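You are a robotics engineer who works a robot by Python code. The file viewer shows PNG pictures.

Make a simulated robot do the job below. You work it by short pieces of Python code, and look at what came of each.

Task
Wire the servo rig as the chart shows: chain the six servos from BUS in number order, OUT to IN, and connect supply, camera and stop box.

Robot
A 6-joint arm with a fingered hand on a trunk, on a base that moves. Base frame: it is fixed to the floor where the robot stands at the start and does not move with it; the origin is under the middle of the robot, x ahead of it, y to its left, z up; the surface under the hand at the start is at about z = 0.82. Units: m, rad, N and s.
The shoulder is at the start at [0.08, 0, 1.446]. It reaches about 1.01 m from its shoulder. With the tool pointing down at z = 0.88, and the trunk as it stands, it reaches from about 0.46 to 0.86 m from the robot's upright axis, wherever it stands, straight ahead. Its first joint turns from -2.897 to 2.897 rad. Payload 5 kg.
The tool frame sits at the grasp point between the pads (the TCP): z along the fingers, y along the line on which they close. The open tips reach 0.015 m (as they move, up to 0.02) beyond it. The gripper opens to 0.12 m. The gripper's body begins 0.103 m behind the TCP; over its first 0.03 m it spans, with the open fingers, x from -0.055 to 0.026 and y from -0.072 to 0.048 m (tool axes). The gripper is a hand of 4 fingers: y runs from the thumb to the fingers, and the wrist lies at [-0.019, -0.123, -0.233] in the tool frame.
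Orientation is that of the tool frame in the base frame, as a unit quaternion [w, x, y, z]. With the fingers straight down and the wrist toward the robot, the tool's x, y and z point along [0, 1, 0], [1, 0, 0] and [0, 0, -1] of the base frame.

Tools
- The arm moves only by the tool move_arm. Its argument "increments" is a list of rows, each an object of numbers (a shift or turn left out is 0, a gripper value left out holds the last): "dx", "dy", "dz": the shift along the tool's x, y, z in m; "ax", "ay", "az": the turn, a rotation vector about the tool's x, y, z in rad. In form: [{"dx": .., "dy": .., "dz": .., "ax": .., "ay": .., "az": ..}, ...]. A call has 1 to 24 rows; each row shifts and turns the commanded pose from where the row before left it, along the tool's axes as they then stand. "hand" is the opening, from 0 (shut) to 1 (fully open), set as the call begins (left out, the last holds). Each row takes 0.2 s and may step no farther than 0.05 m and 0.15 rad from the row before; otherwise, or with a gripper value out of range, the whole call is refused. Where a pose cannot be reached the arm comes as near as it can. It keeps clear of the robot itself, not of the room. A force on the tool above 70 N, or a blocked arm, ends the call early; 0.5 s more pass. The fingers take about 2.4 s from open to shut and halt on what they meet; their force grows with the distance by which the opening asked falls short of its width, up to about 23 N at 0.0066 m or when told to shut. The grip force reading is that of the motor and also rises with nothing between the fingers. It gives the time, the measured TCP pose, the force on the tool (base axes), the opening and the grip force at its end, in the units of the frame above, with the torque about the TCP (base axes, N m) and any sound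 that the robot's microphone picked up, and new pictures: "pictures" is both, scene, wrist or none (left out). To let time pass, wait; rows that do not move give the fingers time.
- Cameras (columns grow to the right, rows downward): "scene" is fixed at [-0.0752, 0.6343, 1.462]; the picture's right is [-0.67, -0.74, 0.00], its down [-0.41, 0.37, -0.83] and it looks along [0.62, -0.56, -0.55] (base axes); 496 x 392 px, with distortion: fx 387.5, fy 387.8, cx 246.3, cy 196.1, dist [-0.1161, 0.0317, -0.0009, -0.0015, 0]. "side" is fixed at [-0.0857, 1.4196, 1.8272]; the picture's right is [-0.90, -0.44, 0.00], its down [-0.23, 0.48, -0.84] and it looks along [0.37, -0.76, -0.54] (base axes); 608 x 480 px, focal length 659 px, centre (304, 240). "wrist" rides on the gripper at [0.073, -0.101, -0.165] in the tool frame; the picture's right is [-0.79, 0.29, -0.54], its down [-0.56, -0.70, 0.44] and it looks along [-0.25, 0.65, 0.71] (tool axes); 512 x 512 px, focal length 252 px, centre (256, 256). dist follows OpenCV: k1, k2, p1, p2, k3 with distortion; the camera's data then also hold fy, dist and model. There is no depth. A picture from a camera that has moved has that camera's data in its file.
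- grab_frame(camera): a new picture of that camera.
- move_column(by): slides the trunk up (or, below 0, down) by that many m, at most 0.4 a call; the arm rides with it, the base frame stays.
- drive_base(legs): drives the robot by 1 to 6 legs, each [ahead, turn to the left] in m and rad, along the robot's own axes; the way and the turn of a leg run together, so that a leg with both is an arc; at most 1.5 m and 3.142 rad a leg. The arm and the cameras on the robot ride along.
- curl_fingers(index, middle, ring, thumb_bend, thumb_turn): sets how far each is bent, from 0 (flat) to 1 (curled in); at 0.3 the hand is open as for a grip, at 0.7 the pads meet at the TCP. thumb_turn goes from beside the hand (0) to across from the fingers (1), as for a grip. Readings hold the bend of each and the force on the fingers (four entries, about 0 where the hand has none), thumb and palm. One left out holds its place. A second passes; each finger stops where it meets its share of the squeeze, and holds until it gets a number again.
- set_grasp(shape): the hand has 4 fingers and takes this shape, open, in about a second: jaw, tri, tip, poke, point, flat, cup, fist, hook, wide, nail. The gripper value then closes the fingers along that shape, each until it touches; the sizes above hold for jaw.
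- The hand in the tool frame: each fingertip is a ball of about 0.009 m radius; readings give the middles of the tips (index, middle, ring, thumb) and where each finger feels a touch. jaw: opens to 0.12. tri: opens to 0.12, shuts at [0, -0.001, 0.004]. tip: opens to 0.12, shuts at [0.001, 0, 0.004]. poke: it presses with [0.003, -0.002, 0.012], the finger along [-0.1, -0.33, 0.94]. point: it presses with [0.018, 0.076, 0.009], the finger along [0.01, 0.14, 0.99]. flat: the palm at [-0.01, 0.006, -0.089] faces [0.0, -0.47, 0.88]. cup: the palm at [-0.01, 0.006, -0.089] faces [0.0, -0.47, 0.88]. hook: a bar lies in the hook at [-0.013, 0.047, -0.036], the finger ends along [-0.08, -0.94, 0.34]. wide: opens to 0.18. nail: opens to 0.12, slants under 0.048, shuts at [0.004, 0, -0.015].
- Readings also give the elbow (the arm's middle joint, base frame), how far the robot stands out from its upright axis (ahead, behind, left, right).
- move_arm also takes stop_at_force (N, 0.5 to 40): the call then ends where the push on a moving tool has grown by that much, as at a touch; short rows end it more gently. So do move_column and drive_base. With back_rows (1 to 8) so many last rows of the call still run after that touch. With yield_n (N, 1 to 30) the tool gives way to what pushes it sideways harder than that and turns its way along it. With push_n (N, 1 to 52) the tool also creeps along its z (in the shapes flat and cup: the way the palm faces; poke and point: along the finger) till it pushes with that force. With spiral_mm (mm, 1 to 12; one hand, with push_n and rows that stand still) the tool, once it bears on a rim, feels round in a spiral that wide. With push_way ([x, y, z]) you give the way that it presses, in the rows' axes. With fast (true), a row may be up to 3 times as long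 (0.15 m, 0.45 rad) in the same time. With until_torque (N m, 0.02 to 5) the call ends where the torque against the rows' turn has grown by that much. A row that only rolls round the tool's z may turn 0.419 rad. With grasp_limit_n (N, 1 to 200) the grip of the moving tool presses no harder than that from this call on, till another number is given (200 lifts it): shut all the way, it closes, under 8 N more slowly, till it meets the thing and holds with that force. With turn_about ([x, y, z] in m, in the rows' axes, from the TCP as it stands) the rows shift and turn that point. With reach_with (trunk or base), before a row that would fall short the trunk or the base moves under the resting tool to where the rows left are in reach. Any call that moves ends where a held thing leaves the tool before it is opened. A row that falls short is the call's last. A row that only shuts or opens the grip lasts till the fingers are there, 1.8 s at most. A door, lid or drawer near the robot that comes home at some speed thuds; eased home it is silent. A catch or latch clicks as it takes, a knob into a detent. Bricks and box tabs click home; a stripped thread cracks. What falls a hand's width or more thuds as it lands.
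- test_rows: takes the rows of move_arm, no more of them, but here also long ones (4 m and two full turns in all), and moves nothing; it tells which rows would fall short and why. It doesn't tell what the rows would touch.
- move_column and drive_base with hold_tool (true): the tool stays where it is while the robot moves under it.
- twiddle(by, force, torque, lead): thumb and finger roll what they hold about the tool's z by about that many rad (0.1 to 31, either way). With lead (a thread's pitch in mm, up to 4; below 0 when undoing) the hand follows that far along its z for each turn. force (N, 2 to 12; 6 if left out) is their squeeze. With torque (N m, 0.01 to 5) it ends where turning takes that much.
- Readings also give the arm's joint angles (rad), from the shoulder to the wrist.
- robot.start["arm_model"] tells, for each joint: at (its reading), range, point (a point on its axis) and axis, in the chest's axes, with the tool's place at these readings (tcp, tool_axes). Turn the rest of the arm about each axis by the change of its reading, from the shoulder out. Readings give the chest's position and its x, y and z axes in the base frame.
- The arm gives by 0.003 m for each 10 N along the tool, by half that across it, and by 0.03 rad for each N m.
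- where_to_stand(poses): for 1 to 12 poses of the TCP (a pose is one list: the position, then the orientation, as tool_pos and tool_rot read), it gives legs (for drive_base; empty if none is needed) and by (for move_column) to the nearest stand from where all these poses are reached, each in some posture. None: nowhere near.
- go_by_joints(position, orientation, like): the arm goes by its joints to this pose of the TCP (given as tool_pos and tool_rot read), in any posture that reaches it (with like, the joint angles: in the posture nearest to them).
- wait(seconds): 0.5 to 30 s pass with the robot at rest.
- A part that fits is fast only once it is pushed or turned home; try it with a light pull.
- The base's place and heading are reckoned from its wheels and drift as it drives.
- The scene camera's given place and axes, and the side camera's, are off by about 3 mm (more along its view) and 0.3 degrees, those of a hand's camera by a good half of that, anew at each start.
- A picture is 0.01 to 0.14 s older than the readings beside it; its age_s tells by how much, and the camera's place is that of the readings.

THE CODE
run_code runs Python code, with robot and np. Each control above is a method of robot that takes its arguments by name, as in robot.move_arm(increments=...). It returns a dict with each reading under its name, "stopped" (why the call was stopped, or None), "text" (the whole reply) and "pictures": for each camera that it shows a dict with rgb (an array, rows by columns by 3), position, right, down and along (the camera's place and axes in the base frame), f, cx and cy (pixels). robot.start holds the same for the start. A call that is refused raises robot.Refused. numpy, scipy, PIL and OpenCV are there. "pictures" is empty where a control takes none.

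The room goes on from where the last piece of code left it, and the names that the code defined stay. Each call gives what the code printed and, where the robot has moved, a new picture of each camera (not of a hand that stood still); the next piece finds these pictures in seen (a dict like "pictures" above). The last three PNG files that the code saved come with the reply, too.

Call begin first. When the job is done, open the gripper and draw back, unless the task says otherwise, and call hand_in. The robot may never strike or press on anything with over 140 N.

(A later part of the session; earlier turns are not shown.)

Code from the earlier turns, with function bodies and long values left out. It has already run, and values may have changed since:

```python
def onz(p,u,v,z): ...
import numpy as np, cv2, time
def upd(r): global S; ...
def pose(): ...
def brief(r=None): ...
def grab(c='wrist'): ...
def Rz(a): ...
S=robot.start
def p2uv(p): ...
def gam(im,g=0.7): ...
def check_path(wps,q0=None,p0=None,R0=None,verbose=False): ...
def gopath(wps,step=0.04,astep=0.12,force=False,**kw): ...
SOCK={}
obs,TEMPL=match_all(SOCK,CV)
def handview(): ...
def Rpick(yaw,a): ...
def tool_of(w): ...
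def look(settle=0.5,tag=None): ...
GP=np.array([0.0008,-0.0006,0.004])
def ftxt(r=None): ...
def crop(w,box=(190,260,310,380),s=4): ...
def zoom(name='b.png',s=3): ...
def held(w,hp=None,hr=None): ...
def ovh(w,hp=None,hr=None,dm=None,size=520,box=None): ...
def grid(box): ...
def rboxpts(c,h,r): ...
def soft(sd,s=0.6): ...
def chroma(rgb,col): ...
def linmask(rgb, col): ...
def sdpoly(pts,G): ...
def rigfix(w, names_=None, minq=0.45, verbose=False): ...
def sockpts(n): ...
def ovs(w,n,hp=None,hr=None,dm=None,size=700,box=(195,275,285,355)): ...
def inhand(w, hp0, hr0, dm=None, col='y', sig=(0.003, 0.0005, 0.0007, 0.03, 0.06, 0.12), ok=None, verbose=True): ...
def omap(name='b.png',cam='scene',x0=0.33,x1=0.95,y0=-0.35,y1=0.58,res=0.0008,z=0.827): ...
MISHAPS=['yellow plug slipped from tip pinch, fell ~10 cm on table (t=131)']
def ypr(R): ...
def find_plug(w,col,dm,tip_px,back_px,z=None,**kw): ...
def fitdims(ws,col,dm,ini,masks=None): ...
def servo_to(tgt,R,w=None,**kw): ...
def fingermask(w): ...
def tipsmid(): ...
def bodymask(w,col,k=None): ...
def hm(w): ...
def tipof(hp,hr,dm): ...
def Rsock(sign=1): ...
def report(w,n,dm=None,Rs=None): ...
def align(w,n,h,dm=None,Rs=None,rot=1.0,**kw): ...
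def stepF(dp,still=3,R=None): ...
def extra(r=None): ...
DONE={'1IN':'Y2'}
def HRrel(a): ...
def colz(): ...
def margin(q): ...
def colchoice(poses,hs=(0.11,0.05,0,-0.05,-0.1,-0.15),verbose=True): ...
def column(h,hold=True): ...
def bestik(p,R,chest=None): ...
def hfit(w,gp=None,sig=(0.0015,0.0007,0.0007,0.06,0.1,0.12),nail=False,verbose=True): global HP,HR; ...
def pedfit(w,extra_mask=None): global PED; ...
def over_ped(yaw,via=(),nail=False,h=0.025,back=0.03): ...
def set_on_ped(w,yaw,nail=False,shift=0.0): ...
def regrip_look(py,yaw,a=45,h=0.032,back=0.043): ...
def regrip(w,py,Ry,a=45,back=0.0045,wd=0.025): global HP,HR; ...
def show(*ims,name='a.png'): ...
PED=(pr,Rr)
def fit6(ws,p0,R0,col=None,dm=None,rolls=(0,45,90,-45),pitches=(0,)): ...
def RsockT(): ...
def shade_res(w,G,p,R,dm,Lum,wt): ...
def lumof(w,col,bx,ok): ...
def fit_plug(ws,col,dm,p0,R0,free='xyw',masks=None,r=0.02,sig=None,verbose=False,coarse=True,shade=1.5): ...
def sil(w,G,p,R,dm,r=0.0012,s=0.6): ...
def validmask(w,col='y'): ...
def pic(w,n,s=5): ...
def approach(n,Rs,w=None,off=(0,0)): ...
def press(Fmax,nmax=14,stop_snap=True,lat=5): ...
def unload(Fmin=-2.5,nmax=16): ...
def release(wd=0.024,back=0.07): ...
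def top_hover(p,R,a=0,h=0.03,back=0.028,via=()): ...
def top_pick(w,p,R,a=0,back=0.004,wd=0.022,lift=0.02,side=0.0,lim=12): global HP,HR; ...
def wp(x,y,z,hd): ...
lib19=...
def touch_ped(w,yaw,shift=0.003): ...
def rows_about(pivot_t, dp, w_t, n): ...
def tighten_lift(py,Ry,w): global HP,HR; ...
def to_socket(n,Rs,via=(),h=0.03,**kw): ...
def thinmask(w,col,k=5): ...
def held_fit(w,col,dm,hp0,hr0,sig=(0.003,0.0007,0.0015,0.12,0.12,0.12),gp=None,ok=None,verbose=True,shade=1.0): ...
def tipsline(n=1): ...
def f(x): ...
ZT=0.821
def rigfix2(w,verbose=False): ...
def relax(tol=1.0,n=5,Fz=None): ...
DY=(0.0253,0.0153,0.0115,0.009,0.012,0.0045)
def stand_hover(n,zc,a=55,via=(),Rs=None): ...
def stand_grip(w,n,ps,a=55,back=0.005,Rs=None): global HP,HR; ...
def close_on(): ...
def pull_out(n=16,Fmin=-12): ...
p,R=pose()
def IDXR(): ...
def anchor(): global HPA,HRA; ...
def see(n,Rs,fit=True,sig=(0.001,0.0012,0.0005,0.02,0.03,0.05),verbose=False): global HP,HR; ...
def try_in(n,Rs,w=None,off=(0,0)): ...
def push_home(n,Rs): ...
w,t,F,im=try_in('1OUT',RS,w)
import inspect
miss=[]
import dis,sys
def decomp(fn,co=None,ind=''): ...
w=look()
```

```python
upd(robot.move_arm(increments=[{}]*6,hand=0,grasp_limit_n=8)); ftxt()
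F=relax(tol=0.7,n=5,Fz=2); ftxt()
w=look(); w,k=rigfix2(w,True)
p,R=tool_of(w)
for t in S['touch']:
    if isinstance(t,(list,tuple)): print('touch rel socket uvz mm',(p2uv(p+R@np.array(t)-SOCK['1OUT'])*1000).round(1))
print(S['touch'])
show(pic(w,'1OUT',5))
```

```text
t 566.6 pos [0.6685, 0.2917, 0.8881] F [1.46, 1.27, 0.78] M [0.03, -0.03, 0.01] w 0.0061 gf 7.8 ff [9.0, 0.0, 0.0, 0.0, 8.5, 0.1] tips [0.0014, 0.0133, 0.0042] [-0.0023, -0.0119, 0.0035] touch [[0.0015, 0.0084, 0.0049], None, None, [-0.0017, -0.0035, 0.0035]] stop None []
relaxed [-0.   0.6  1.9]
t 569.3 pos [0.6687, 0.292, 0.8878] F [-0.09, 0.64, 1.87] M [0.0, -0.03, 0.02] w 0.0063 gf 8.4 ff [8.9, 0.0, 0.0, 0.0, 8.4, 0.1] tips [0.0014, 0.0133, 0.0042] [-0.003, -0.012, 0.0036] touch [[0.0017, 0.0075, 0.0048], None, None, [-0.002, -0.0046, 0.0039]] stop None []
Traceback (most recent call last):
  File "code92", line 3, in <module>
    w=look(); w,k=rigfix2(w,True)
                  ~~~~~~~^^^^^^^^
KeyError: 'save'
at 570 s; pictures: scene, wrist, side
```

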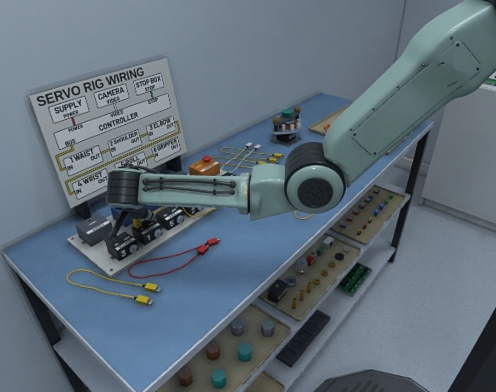

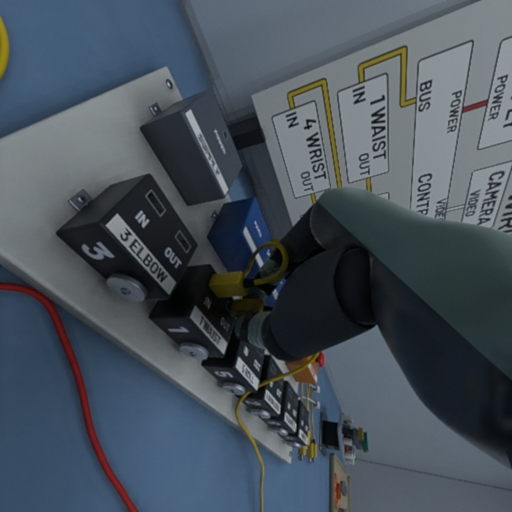

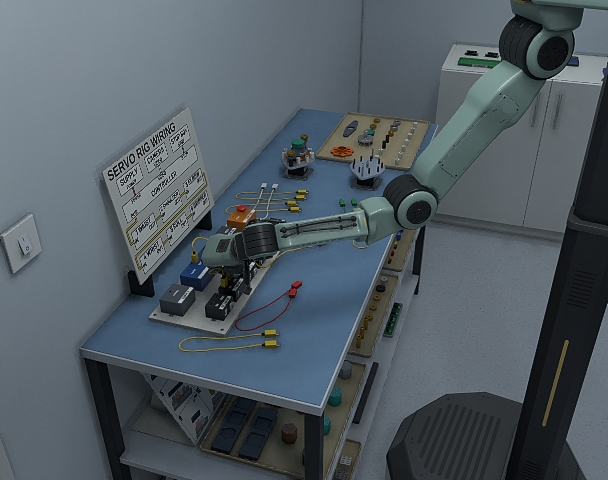

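```python
decomp(rigfix2); decomp(rigfix); print(list(SOCK))
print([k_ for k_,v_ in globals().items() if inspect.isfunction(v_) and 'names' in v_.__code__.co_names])
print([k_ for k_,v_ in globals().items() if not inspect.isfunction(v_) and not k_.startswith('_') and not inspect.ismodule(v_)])
```

```text
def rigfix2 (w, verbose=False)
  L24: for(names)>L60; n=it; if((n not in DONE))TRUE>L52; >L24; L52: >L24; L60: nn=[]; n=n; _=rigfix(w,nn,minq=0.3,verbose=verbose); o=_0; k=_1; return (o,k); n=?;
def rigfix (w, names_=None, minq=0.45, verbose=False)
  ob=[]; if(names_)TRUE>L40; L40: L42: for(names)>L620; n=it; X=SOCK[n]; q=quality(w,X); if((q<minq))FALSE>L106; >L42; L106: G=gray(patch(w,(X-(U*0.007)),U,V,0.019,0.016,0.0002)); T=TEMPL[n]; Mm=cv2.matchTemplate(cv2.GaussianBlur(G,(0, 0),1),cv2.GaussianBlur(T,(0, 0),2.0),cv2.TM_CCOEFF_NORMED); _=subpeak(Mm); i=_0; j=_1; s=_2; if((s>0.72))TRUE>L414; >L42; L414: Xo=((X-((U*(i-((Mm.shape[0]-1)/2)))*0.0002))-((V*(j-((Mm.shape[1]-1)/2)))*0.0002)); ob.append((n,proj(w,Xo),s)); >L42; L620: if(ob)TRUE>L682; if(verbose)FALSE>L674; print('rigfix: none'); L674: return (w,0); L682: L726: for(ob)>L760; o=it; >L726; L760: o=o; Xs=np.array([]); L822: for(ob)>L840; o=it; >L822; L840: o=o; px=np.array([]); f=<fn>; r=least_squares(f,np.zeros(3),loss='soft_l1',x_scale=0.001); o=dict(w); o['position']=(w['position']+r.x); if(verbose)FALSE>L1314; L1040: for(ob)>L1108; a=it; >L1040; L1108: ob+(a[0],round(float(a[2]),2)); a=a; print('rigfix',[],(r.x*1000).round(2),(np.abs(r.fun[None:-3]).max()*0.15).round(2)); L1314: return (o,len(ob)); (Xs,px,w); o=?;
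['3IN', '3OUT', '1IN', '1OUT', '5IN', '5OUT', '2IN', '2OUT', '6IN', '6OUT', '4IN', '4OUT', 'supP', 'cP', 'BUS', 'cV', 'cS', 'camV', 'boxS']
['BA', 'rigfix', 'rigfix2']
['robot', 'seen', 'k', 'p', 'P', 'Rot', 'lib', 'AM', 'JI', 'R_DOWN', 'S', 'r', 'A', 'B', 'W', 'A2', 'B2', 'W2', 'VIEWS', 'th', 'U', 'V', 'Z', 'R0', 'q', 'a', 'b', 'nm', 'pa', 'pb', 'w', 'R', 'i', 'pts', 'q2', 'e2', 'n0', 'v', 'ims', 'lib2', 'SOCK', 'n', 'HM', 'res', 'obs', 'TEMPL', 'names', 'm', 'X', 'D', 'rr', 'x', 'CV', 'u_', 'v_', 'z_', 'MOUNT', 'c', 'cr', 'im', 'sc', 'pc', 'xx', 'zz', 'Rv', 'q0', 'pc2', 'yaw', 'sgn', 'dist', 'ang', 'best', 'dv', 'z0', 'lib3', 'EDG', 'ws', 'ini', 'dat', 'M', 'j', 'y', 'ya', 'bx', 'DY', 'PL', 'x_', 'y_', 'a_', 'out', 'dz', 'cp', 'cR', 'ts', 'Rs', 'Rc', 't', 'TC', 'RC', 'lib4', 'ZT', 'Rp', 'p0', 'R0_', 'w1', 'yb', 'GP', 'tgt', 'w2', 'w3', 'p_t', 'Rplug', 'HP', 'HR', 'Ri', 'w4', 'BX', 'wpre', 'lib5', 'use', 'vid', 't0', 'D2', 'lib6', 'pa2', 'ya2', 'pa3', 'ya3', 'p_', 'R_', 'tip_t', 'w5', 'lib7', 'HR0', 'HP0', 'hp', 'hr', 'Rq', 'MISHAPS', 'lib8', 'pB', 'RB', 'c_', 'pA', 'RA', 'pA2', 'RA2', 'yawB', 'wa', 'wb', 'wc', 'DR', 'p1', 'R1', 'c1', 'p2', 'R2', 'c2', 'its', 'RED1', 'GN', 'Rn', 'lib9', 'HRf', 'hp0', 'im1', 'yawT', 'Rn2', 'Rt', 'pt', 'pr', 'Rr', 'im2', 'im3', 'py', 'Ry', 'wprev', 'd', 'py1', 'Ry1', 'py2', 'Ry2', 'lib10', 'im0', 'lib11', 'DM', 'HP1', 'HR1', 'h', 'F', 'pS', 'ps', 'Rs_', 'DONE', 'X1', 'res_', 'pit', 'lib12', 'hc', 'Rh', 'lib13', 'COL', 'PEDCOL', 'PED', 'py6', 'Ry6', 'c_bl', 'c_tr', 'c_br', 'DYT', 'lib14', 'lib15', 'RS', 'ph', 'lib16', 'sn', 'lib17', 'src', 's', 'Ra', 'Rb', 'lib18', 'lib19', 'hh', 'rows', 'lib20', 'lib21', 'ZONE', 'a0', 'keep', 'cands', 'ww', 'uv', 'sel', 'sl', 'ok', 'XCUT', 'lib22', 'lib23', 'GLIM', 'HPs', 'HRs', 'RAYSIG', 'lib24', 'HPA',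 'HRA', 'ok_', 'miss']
at 570 s; pictures: none, as the robot has not moved
```

```python
names=list(TEMPL); print(names)
def touches(n,w=None):
    p,R=tool_of(w) if w is not None else pose()
    return [ (p2uv(p+R@np.array(t_)-SOCK[n])*1000).round(1).tolist() for t_ in S['touch'] if isinstance(t_,(list,tuple))]
w=look(); w,k=rigfix2(w,True)
print(touches('1OUT',w))
show(pic(w,'1OUT',5))
```

```text
['3IN', '3OUT', '1IN', '1OUT', '5IN', '5OUT', '2IN', '2OUT', '6IN', '6OUT', '4IN', '4OUT', 'supP', 'cP', 'BUS', 'cV', 'cS', 'camV', 'boxS']
rigfix [('3IN', 0.97), ('3OUT', 0.95), ('supP', 0.97), ('cP', 0.92)] [ 0.28  1.56 -0.36] 0.18
[[5.3, 0.3, 17.4], [-7.7, -2.2, 19.2]]
at 570 s; pictures: scene, wrist, side, a.png
```

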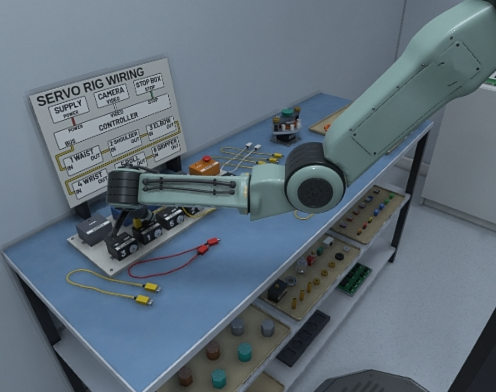

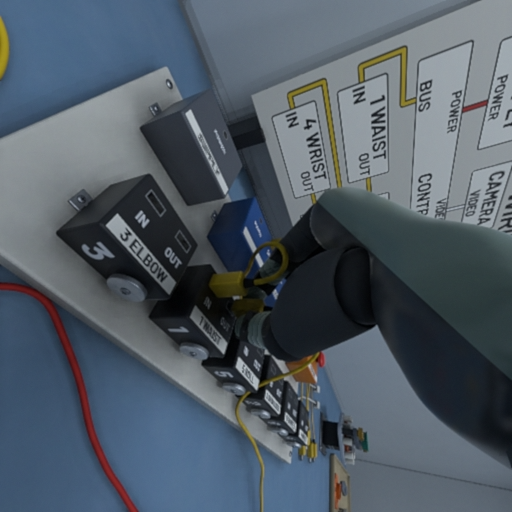

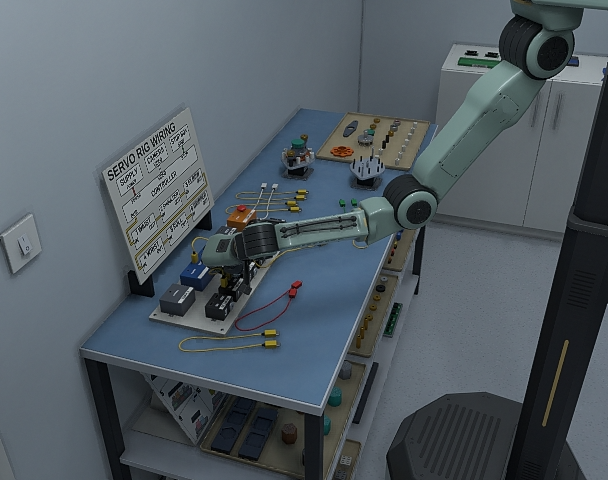

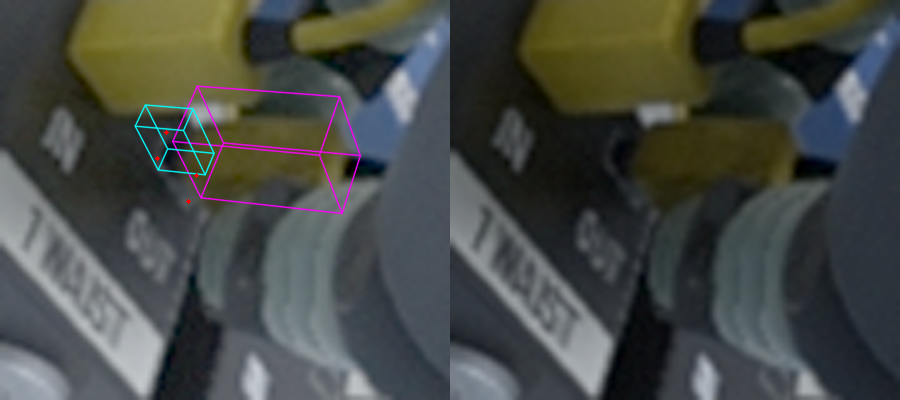

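```python
upd(robot.move_arm(increments=[{}]*3,hand=0,grasp_limit_n=12)); ftxt()
F,sn=press(12,nmax=12); ftxt()
w=look(); w,k=rigfix2(w,True); print(touches('1OUT',w))
show(pic(w,'1OUT',5))
```

```text
t 571.0 pos [0.6689, 0.292, 0.888] F [0.69, 0.35, 2.29] M [0.04, -0.03, -0.03] w 0.0056 gf 11.9 ff [12.3, 0.0, 0.0, 0.0, 11.2, 0.0] tips [0.0027, 0.0137, 0.0052] [-0.0026, -0.011, 0.0027] touch [[0.0036, 0.0079, 0.0047], None, None, [-0.0027, -0.004, 0.0023]] stop None []
press 4.1/86.5 3.8/86.4 5.9/86.2 7.8/85.0 8.9/84.5 9.1/86.0 10.6/85.5 11.1/83.8 9.8/82.5 8.7/80.9 ['heard: snap'] F [ 0.6 -0.3  8.7]
t 580.2 pos [0.6701, 0.2925, 0.8809] F [0.67, -0.24, 8.74] M [0.01, -0.03, -0.02] w 0.0057 gf 12.4 ff [12.2, 0.0, 0.1, 0.1, 12.5, 0.0] tips [0.0027, 0.0137, 0.0052] [-0.004, -0.0122, 0.0028] touch [[0.0021, 0.0074, 0.005], None, None, [-0.0033, -0.0036, 0.0033]] stop None [('heard', 'snap')]
rigfix [('3IN', 0.96), ('3OUT', 0.94), ('supP', 0.96), ('cP', 0.91)] [-0.52  1.61  0.1 ] 0.12
[[6.0, 1.5, 12.1], [-5.2, -1.7, 15.0]]
at 581 s; pictures: scene, wrist, side, a.png
```

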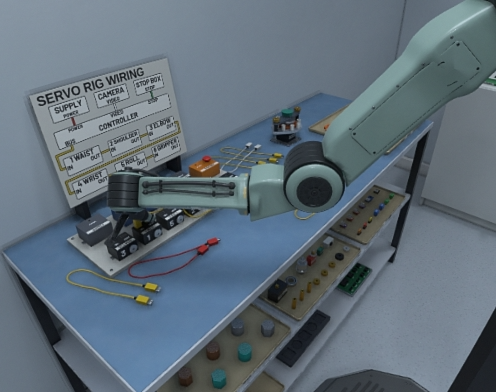

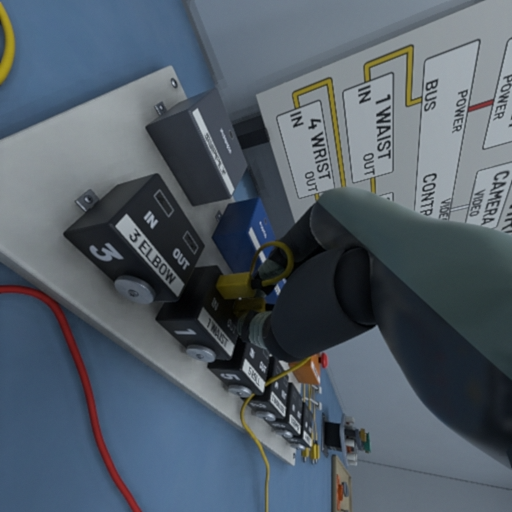

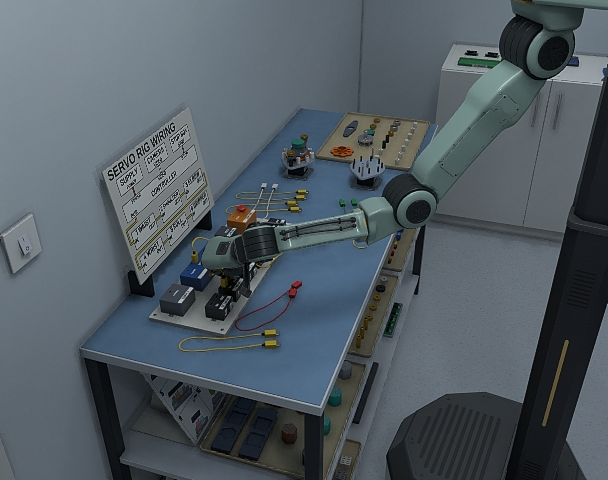

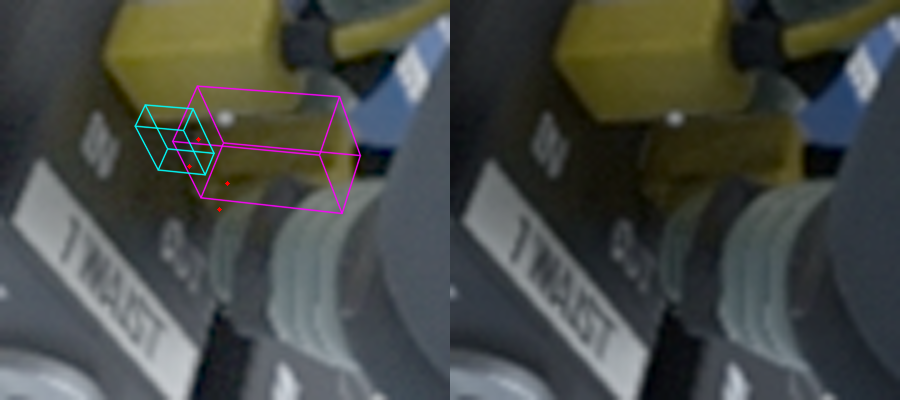

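```python
GLIM=12
F,_=press(11.5,nmax=3,stop_snap=False)
F=unload(Fmin=-1.8)
print(DONE)
release()
ftxt()
w=look(); show(cv2.resize(gam(w['rgb']),None,fx=1.5,fy=1.5)); zoom()
```

```text
press 10.2/80.6 11.1/80.4 11.7/79.3 F [-0.2 -0.5 11.7]
pull 9.6/79.4 7.6/79.7 7.4/79.7 6.2/79.8 4.9/80.8 2.9/81.0 1.6/81.3 0.6/81.1 -0.8/81.3 -4.3/82.0 F [ 1.6  1.  -4.4]
{'1IN': 'Y2', 'BUS': 'Y2'}
t 598.8 pos [0.6597, 0.3314, 0.947] F [0.2, -0.5, 0.6] M [0.02, 0.0, 0.02] w 0.0225 gf 0.0 ff [0.0, 0.0, 0.0, 0.0, 0.0, 0.0] tips [0.0015, 0.0212, 0.005] [-0.0001, -0.0218, 0.0037] touch None stop None []
at 599 s; pictures: scene, wrist, side, a.png, b.png
```

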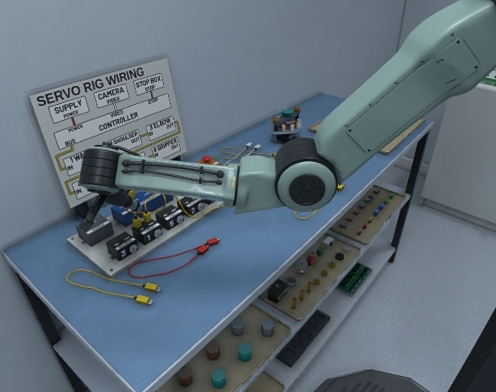

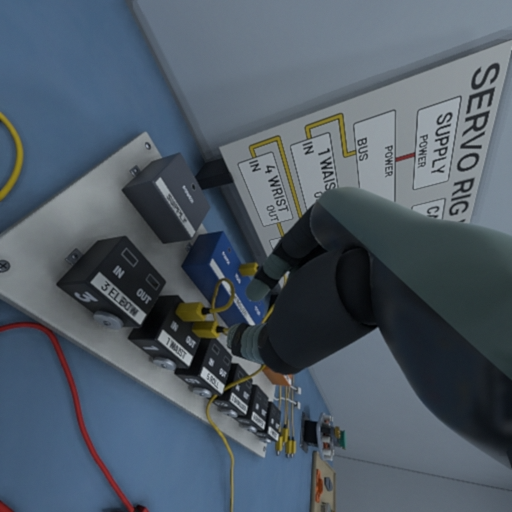

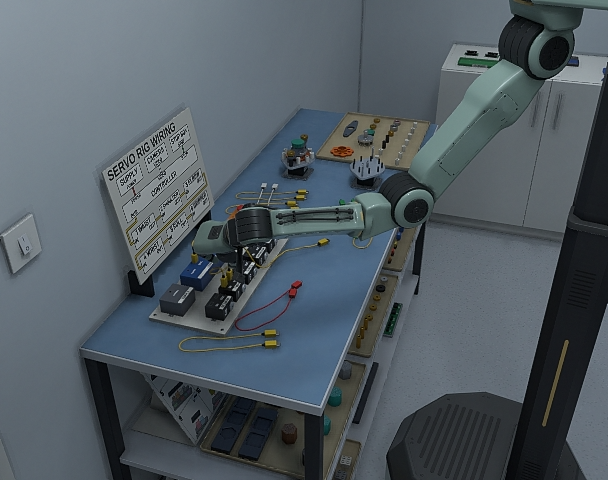

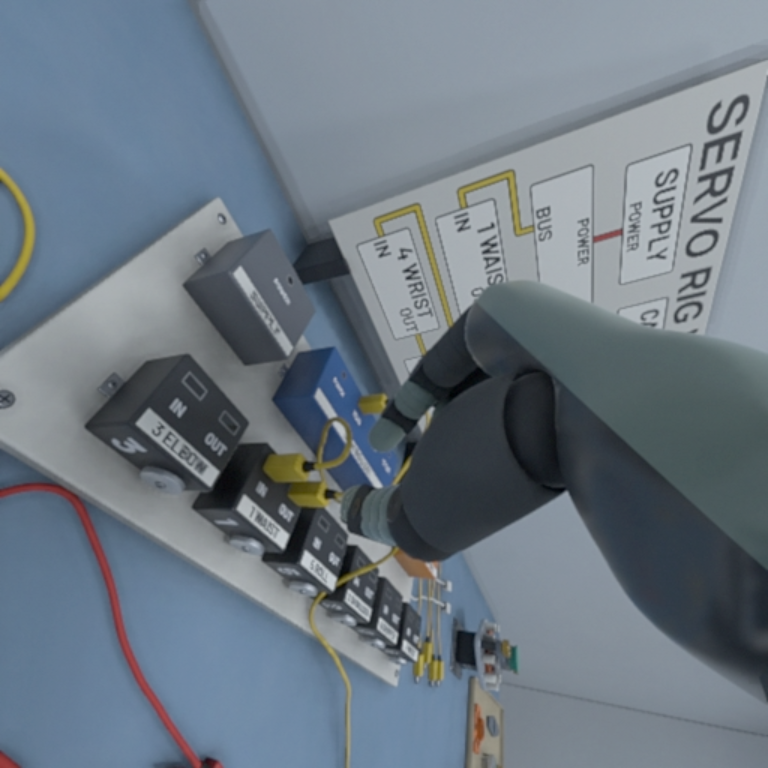

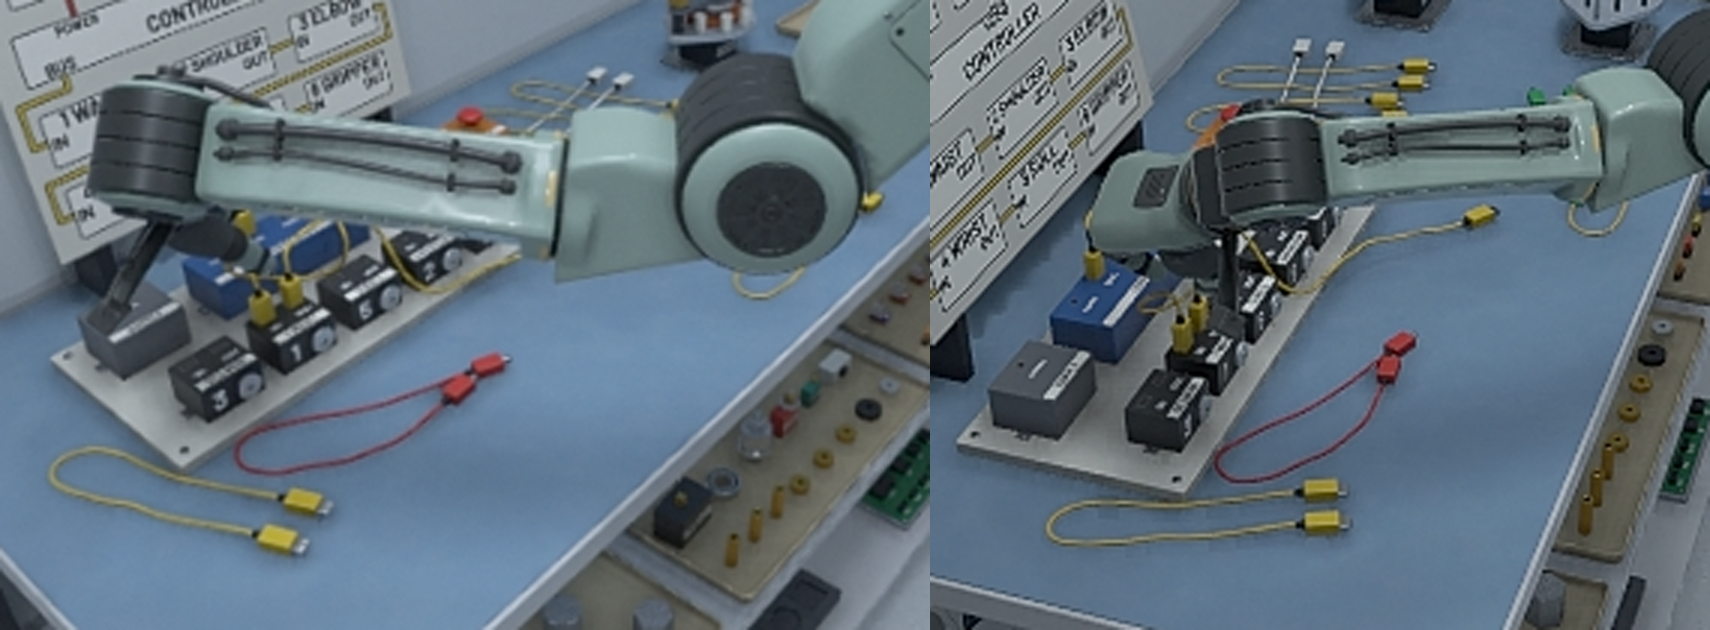

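```python
DONE['1OUT']='Y3'; MISHAPS.append('16 N push at 1OUT without snap; then seated')
s_=grab('side')
print(onz(s_,319,243,0.827),onz(s_,327,240,0.827))
omap('b.png','side')
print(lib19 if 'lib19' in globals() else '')
print(PED[0],ypr(PED[1]))
```

```text
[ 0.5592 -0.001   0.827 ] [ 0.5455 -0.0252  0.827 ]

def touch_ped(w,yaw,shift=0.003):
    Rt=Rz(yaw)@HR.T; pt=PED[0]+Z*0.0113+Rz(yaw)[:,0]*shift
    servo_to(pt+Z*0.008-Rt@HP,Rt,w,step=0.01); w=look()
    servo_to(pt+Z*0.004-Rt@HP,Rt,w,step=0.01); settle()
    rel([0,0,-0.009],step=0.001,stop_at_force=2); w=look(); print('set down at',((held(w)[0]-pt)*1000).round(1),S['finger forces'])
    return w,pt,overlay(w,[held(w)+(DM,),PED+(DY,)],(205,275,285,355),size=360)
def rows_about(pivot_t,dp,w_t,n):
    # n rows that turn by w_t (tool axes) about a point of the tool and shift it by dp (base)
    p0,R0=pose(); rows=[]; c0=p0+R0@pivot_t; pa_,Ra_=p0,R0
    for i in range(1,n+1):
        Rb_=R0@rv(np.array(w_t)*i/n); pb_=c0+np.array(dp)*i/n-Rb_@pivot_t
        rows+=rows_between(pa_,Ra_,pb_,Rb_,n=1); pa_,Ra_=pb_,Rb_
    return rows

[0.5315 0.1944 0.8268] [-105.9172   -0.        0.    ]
at 599 s; pictures: b.png
```

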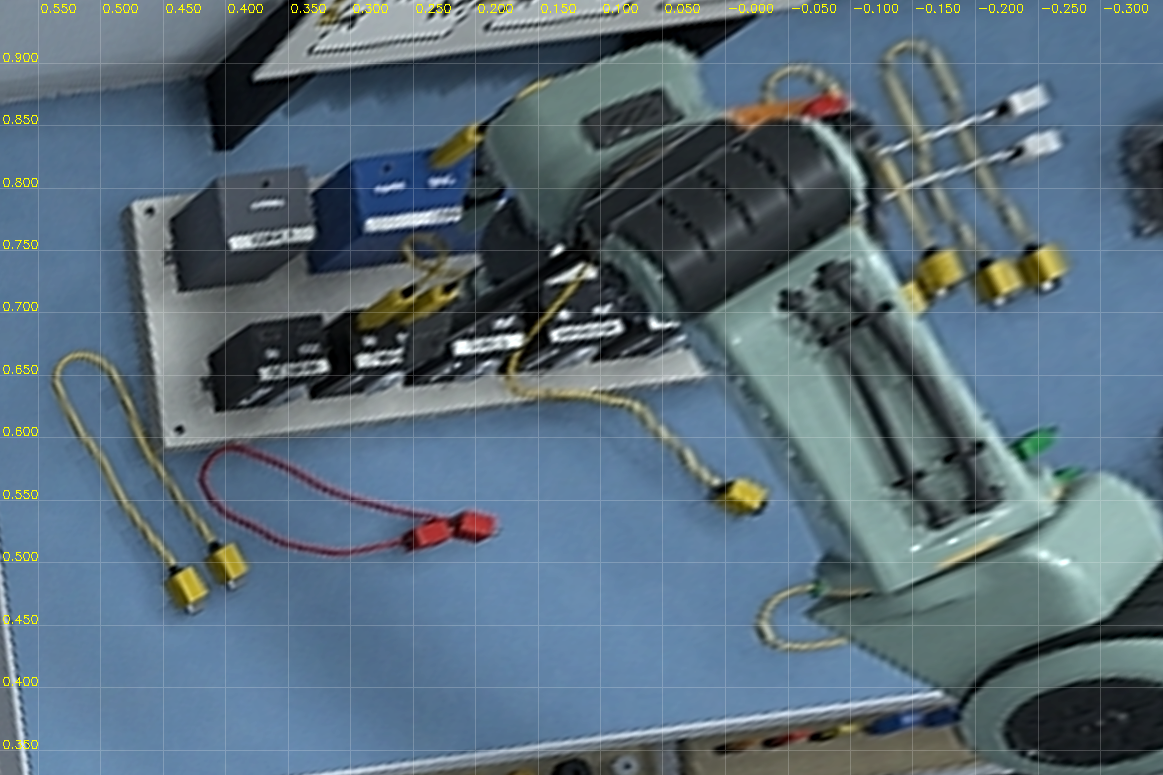

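```python
decomp(check_path); decomp(colchoice); decomp(margin)
print([j['range'] for j in robot.start['arm_model']['joints']] if 'joints' in robot.start['arm_model'] else robot.start['arm_model'].keys())
p,R=pose(); print(R.round(2), S['joint angles'])
def hdg(R): return np.degrees(np.arctan2(R[1,1],R[0,1]))+90
print(hdg(R))
def vp(x,y,z,hd,a=0):
    R=Rpick(np.radians(hd),np.radians(a)); return (np.array([x,y,z])-R@GP,R)
for sq in ([90,150,200,242],[90,20,-50,-118]):
    wps=[vp(0.63,0.28,1.0,sq[0]),vp(0.6,0.2,1.0,sq[1]),vp(0.58,0.1,0.98,sq[2]),vp(0.56,0.0,0.92,sq[3])]
    print(check_path(wps))
```

```text
def check_path (wps, q0=None, p0=None, R0=None, verbose=False)
  if(p0)NOT_N>L32; _=pose(); p0=_0; R0=_1; L32: if(q0)NOT_N>L86; >L88; L86: L88: q=S['joint angles'](q0,float); worst=0; jump=0; lo=9; L124: for(wps)>L976; _=it; p1=_0; R1=_1; p1=np.array(p1,float); w=Rot.from_matrix((R0.T@R1)).as_rotvec(); n=int(max(1,np.ceil((np.linalg.norm((p1-p0))/0.05)),np.ceil((np.linalg.norm(w)/0.15)))); L566: for(range(1,(n+1)))>L872; i=it; _=ik((p0+(((p1-p0)*i)/n)),(R0@rv(((w*i)/n))),q); qn=_0; e=_1; worst=max(worst,e); jump=max(jump,np.abs((qn-q)).max()); q=qn; pts=fk(q,pts=True)[2]; lo=min(lo,pts[((3,None),2)].min()); >L566; L872: range(1,(n+1)); if(verbose)FALSE>L966; print('  ',q.round(2),round(e,4)); L966: R0=R1; p0=p1; >L124; L976: return (worst,jump,lo,q);
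def colchoice (poses, hs=(0.11, 0.05, 0, -0.05, -0.1, -0.15), verbose=True)
  _=CH(); cp=_0; cR=_1; out=[]; L34: for(hs)>L480; h=it; c=(np.array([cp[0],cp[1],(1.4458+h)]),cR); ms=[]; L118: for(poses)>L338; _=it; p=_0; R=_1; _=bestik(np.array(p),R,c); q=_0; e=_1; el=fk(q,c,pts=True)[2][3]; ms.append(((margin(q)-(e*30))-(max(0,(0.95-el[2]))*5))); >L118; L338: out.append(min(ms)); if(verbose)TRUE>L412; >L34; L412: print(h,np.round(ms,2)); >L34; L480: return hs[int(np.argmax(out))];
def margin (q)
  m=np.minimum((q-_rg[((None,None),0)]),(_rg[((None,None),1)]-q))[JI]; m[2]=min(m[2],(q[3]-0.35)); return min(m.min(),(abs(q[5])-0.1));
dict_keys(['at', 'range', 'point', 'axis', 'slides', 'tcp', 'tool_axes'])
[[-0.05  0.99  0.13]
 [ 0.82  0.11 -0.56]
 [-0.57  0.08 -0.82]] [-0.791, 0.616, 0.0, 1.077, -0.883, -1.424, 0.499]
96.54987707931045
(0.0741249312201806, np.float64(0.5406998308931233), np.float64(1.0641429288610482), array([ 0.0643,  0.9656,  0.    ,  0.3245,  0.2737, -2.0071, -2.69  ]))
(0.1536259718934937, np.float64(0.9485271174237626), np.float64(1.05284794344543), array([ 0.1982,  1.0764,  0.    ,  0.0349,  0.2279, -1.8887,  3.002 ]))
at 599 s; pictures: none, as the robot has not moved
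```

```python
print(np.round(robot.start['arm_model']['range'],2))
pk=vp(0.553,-0.013,0.832,-118)
colchoice([pk,vp(0.53,0.195,0.845,87),vp(0.54,0.1,0.86,-180),vp(0.54,0.1,0.86,-10)])
for h in (0,-0.1):
    c=(np.array([0,0,1.4458+h]),np.eye(3))
    for hd in range(-180,180,30):
        q,e=bestik(*vp(0.55,0.0,0.84,hd),c); print(h,hd,q.round(2),round(e,4))
```

```text
[[-2.86  2.86]
 [-1.15  2.16]
 [ 0.    0.  ]
 [ 0.03  2.57]
 [-2.86  2.86]
 [-2.01  2.01]
 [-3.    3.  ]]
0.11 [-0.51  0.27  0.5   0.22]
0.05 [0.09 0.26 0.35 0.05]
0 [-0.6   0.26  0.24 -0.65]
-0.05 [-1.53  0.29  0.13 -1.64]
-0.1 [-2.29  0.29  0.02 -2.55]
-0.15 [-2.89  0.05 -0.78 -3.57]
0 -180 [ 0.24  0.32  0.    1.39  0.65 -1.82 -1.69] 0.0
0 -150 [ 0.17  0.46  0.    1.16  0.54 -2.01 -2.13] 0.0012
0 -120 [ 0.07  0.66  0.    0.75  0.3  -2.01 -2.64] 0.0267
0 -90 [-0.06  0.75  0.    0.58  0.04 -2.01 -3.  ] 0.0404
0 -60 [-0.14  0.66  0.    0.72 -0.26 -2.01  2.72] 0.0407
0 -30 [-0.22  0.37  0.    1.26 -0.53 -2.01  2.16] 0.021
0 0 [-0.27  0.22  0.    1.53 -0.65 -1.87  1.68] 0.0
0 30 [-0.24  0.06  0.    1.73 -0.62 -1.58  1.22] 0.0
0 60 [-0.12 -0.05  0.    1.85 -0.39 -1.28  0.66] 0.0
0 90 [ 0.06 -0.07  0.    1.87  0.04 -1.16 -0.06] 0.0
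0 120 [ 0.21  0.01  0.    1.79  0.43 -1.31 -0.74] 0.0
0 150 [ 0.27  0.15  0.    1.61  0.62 -1.57 -1.25] 0.0
-0.1 -180 [ 0.24  0.35  0.    1.62  0.71 -2.01 -1.51] 0.0093
-0.1 -150 [ 0.16  0.48  0.    1.28  0.6  -2.01 -2.  ] 0.074
-0.1 -120 [ 0.07  1.03  0.    0.22  0.29 -2.01 -2.67] 0.0789
-0.1 -90 [-0.06  1.12  0.    0.03  0.03 -1.96 -3.  ] 0.0773
-0.1 -60 [-0.14  1.11  0.    0.03 -0.23 -1.94  2.79] 0.0878
-0.1 -30 [-0.2   0.32  0.    1.51 -0.62 -2.01  2.01] 0.0899
-0.1 0 [-0.26  0.23  0.    1.76 -0.72 -2.01  1.5 ] 0.0212
-0.1 30 [-0.24  0.12  0.    1.96 -0.64 -1.81  1.05] 0.0
-0.1 60 [-0.12  0.01  0.    2.09 -0.37 -1.56  0.55] 0.0
-0.1 90 [ 0.06 -0.01  0.    2.11  0.04 -1.46 -0.05] 0.0
-0.1 120 [ 0.21  0.07  0.    2.02  0.41 -1.58 -0.62] 0.0
-0.1 150 [ 0.27  0.21  0.    1.84  0.64 -1.8  -1.08] 0.0
at 599 s; pictures: none, as the robot has not moved
```

```python
DM=DY; COL='y'; RS=Rsock()
p,R=pose()
gopath([(p+np.array([-0.02,0.0,0.04]),R),vp(0.6,0.28,1.0,100)])
column(0.08)
p0=np.array([0.553,-0.013,ZT+0.00575]); R0=Rz(np.radians(-118))
w,p1,R1,im=top_hover(p0,R0,via=[vp(0.58,0.2,0.98,150),vp(0.57,0.1,0.95,200),vp(0.56,0.02,0.92,240)])
show(im,cv2.resize(gam(w['rgb']),None,fx=1.2,fy=1.2)); brief()
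```

```text
PATH REFUSED 0.01847618677404834 0.27088286551884116 1.0378642219706105 [ 0.0447  0.7241  0.      0.4958  0.2691 -1.809  -2.7136]
   [-0.18  0.23  0.    1.68  0.48 -1.47 -0.8 ] 0.0
   [ 0.01  0.44  0.    1.28  0.64 -1.91 -1.77] 0.0
   [ 0.04  0.66  0.    0.76  0.32 -2.01 -2.6 ] 0.0185
   [ 0.04  0.72  0.    0.5   0.27 -1.81 -2.71] 0.0
Traceback (most recent call last):
  File "code100", line 6, in <module>
    w,p1,R1,im=top_hover(p0,R0,via=[vp(0.58,0.2,0.98,150),vp(0.57,0.1,0.95,200),vp(0.56,0.02,0.92,240)])
               ~~~~~~~~~^^^^^^^^^^^^^^^^^^^^^^^^^^^^^^^^^^^^^^^^^^^^^^^^^^^^^^^^^^^^^^^^^^^^^^^^^^^^^^^^
RuntimeError: path
at 604 s; pictures: scene, wrist, side
```

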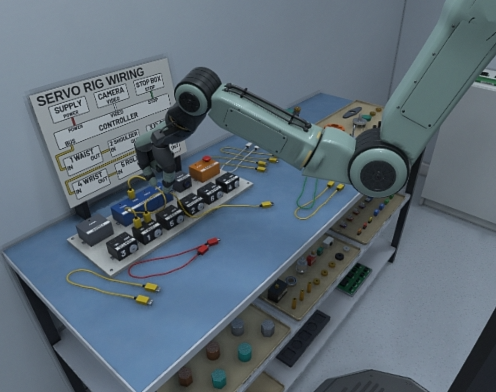

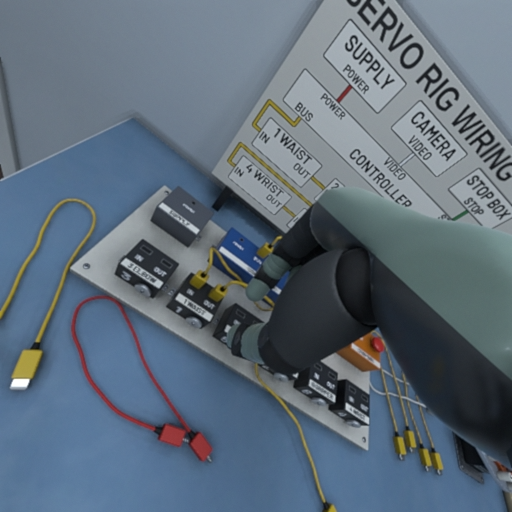

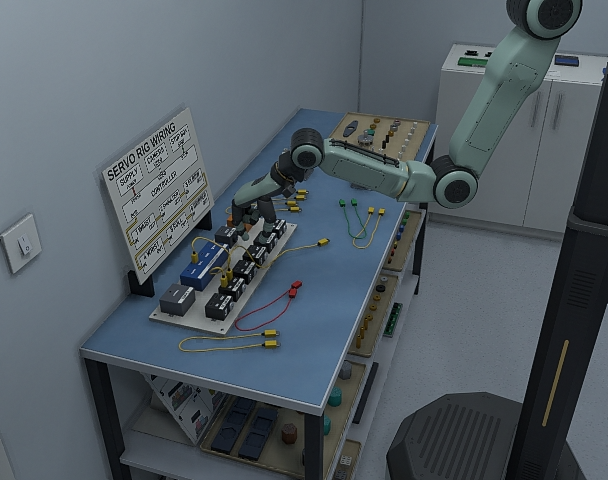

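```python
w,p1,R1,im=top_hover(p0,R0,via=[vp(0.57,0.2,0.95,150),vp(0.56,0.1,0.91,200),vp(0.56,0.03,0.88,235)])
show(im,cv2.resize(gam(w['rgb']),None,fx=1.2,fy=1.2)); brief()
```

```text
plug [ 0.5591 -0.023   0.8267] [-115.5   -0.     0. ] moved 11.8 cost 58
t 609.5 pos [0.5638, 0.0136, 0.8614] F [0.9, 0.4, -0.1] M [-0.02, -0.05, -0.01] w 0.0225 gf 0.0 ff [0.1, 0.0, 0.0, 0.0, 0.1, 0.1] q [0.045, 0.703, 0.0, 0.538, 0.274, -1.831, -2.709] stop None
at 609 s; pictures: scene, wrist, side, a.png
```

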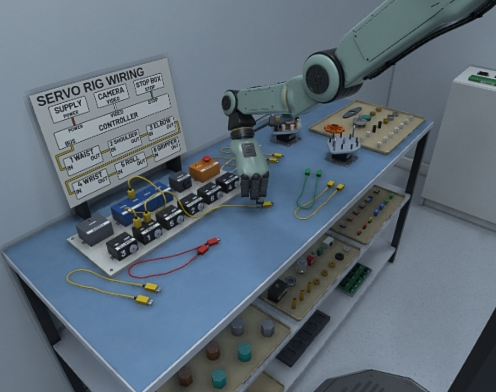

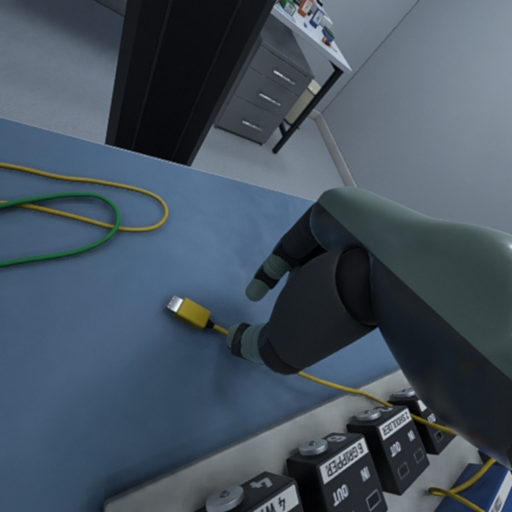

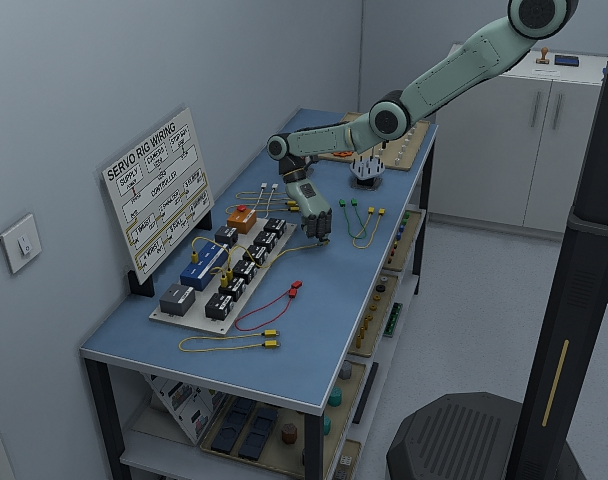

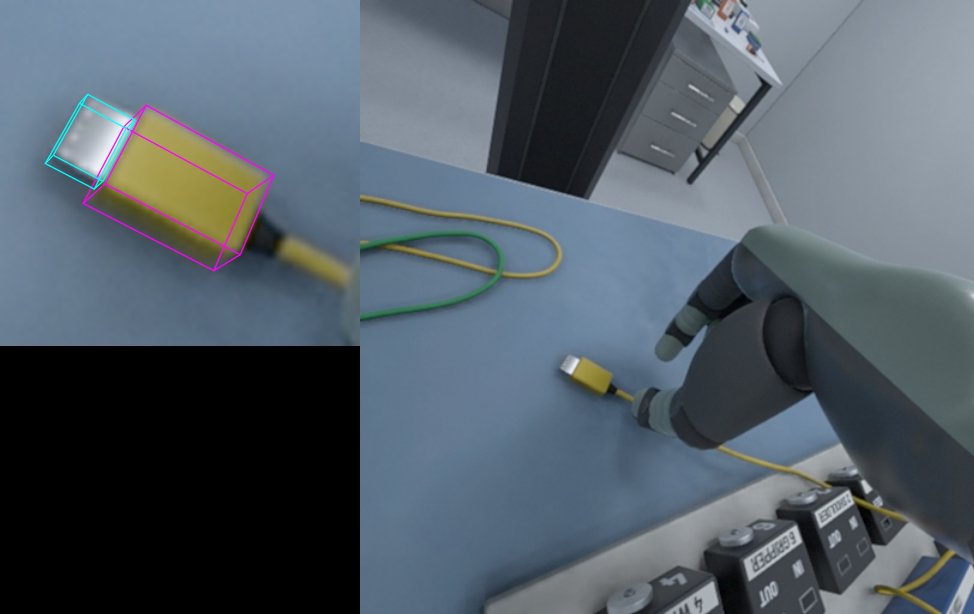

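```python
pk=vp(p1[0],p1[1],0.830,ypr(R1)[0])
h=colchoice([pk,vp(p1[0],p1[1],0.86,ypr(R1)[0])],hs=(0.08,0.07,0.06,0.05,0.04))
column(h); w=look()
w,im=top_pick(w,p1,R1)
show(im); brief()
```

```text
0.08 [-0.26  0.13]
0.07 [-0.04  0.08]
0.06 [0.13 0.04]
0.05 [ 0.13 -0.03]
0.04 [ 0.08 -0.25]
plug centre from pinch (mm, plug axes) [ 4.4  0.1 -5.4] pinch height 11.2 ff [1.0, 0.0, 0.0, 0.0, 0.0, 0.0]
t 623.7 pos [0.5589, -0.019, 0.8554] F [0.08, -0.49, 0.29] M [0.02, 0.0, 0.0] w 0.0101 gf 12.4 ff [11.4, 0.0, 0.1, 0.0, 11.4, 0.0] tips [0.0023, 0.0139, 0.0055] [-0.0001, -0.0157, 0.0025] touch [[0.0019, 0.0081, 0.0045], None, None, [0.0002, -0.0086, 0.0038]] stop None []
held mm [-0.84  0.2   0.  ] deg [-1.2  0.1  1.2] cost 83
t 623.7 pos [0.5589, -0.019, 0.8554] F [0.7, 0.0, -0.5] M [0.02, 0.0, 0.0] w 0.0101 gf 12.4 ff [11.4, 0.0, 0.1, 0.0, 11.4, 0.0] q [0.089, 0.648, 0.0, 0.693, 0.223, -1.939, -2.773] stop None
at 624 s; pictures: scene, wrist, side, a.png
```

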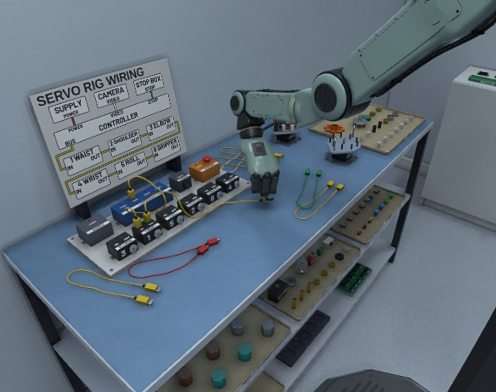

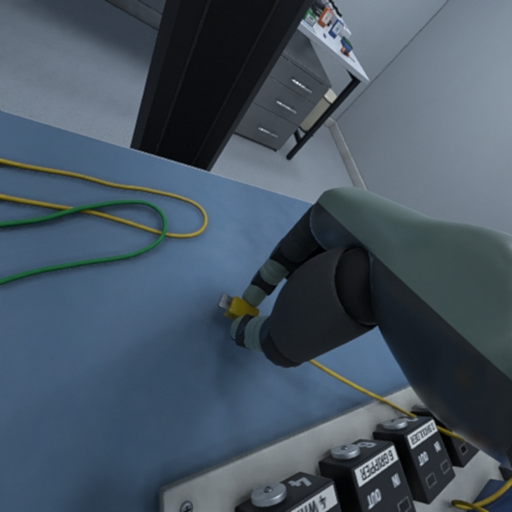

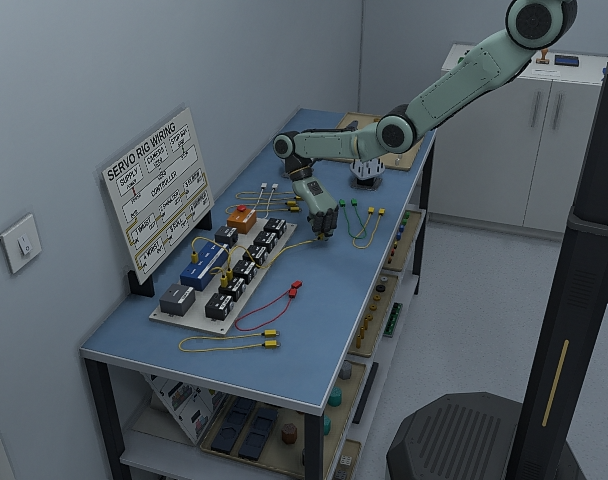

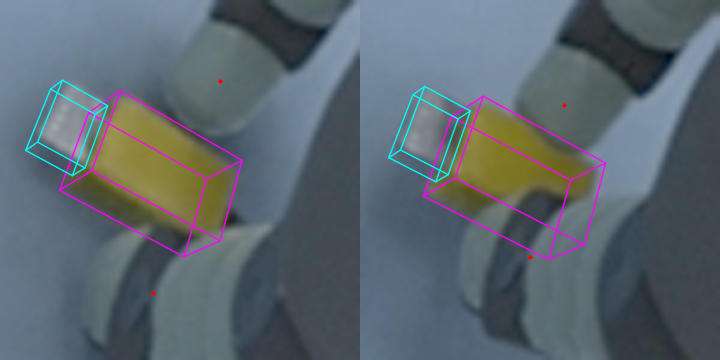

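```python
yaw=np.radians(86)
w,im1=over_ped(yaw,via=[wp(0.54,0.0,0.848,205),wp(0.515,0.05,0.848,160),wp(0.515,0.11,0.852,115)],h=0.02)
ftxt()
show(im1,cv2.resize(gam(w['rgb']),None,fx=1.2,fy=1.2))
```

```text
held mm [ 0.34  0.08 -0.06] deg [-0.3 -0.6 -1.6] cost 75
ped [0.5338 0.1938 0.8268] -103.6 moved 2.4 mm cost 26
t 632.6 pos [0.5324, 0.1589, 0.8691] F [0.15, -0.08, -0.37] M [0.02, 0.01, 0.01] w 0.0094 gf 12.0 ff [11.6, 0.0, 0.0, 0.0, 11.5, 0.0] tips [0.0023, 0.0139, 0.0055] [0.0011, -0.0153, 0.0039] touch [[0.0018, 0.008, 0.0043], None, None, [0.0013, -0.008, 0.0034]] stop None []
at 633 s; pictures: scene, wrist, side, a.png
```

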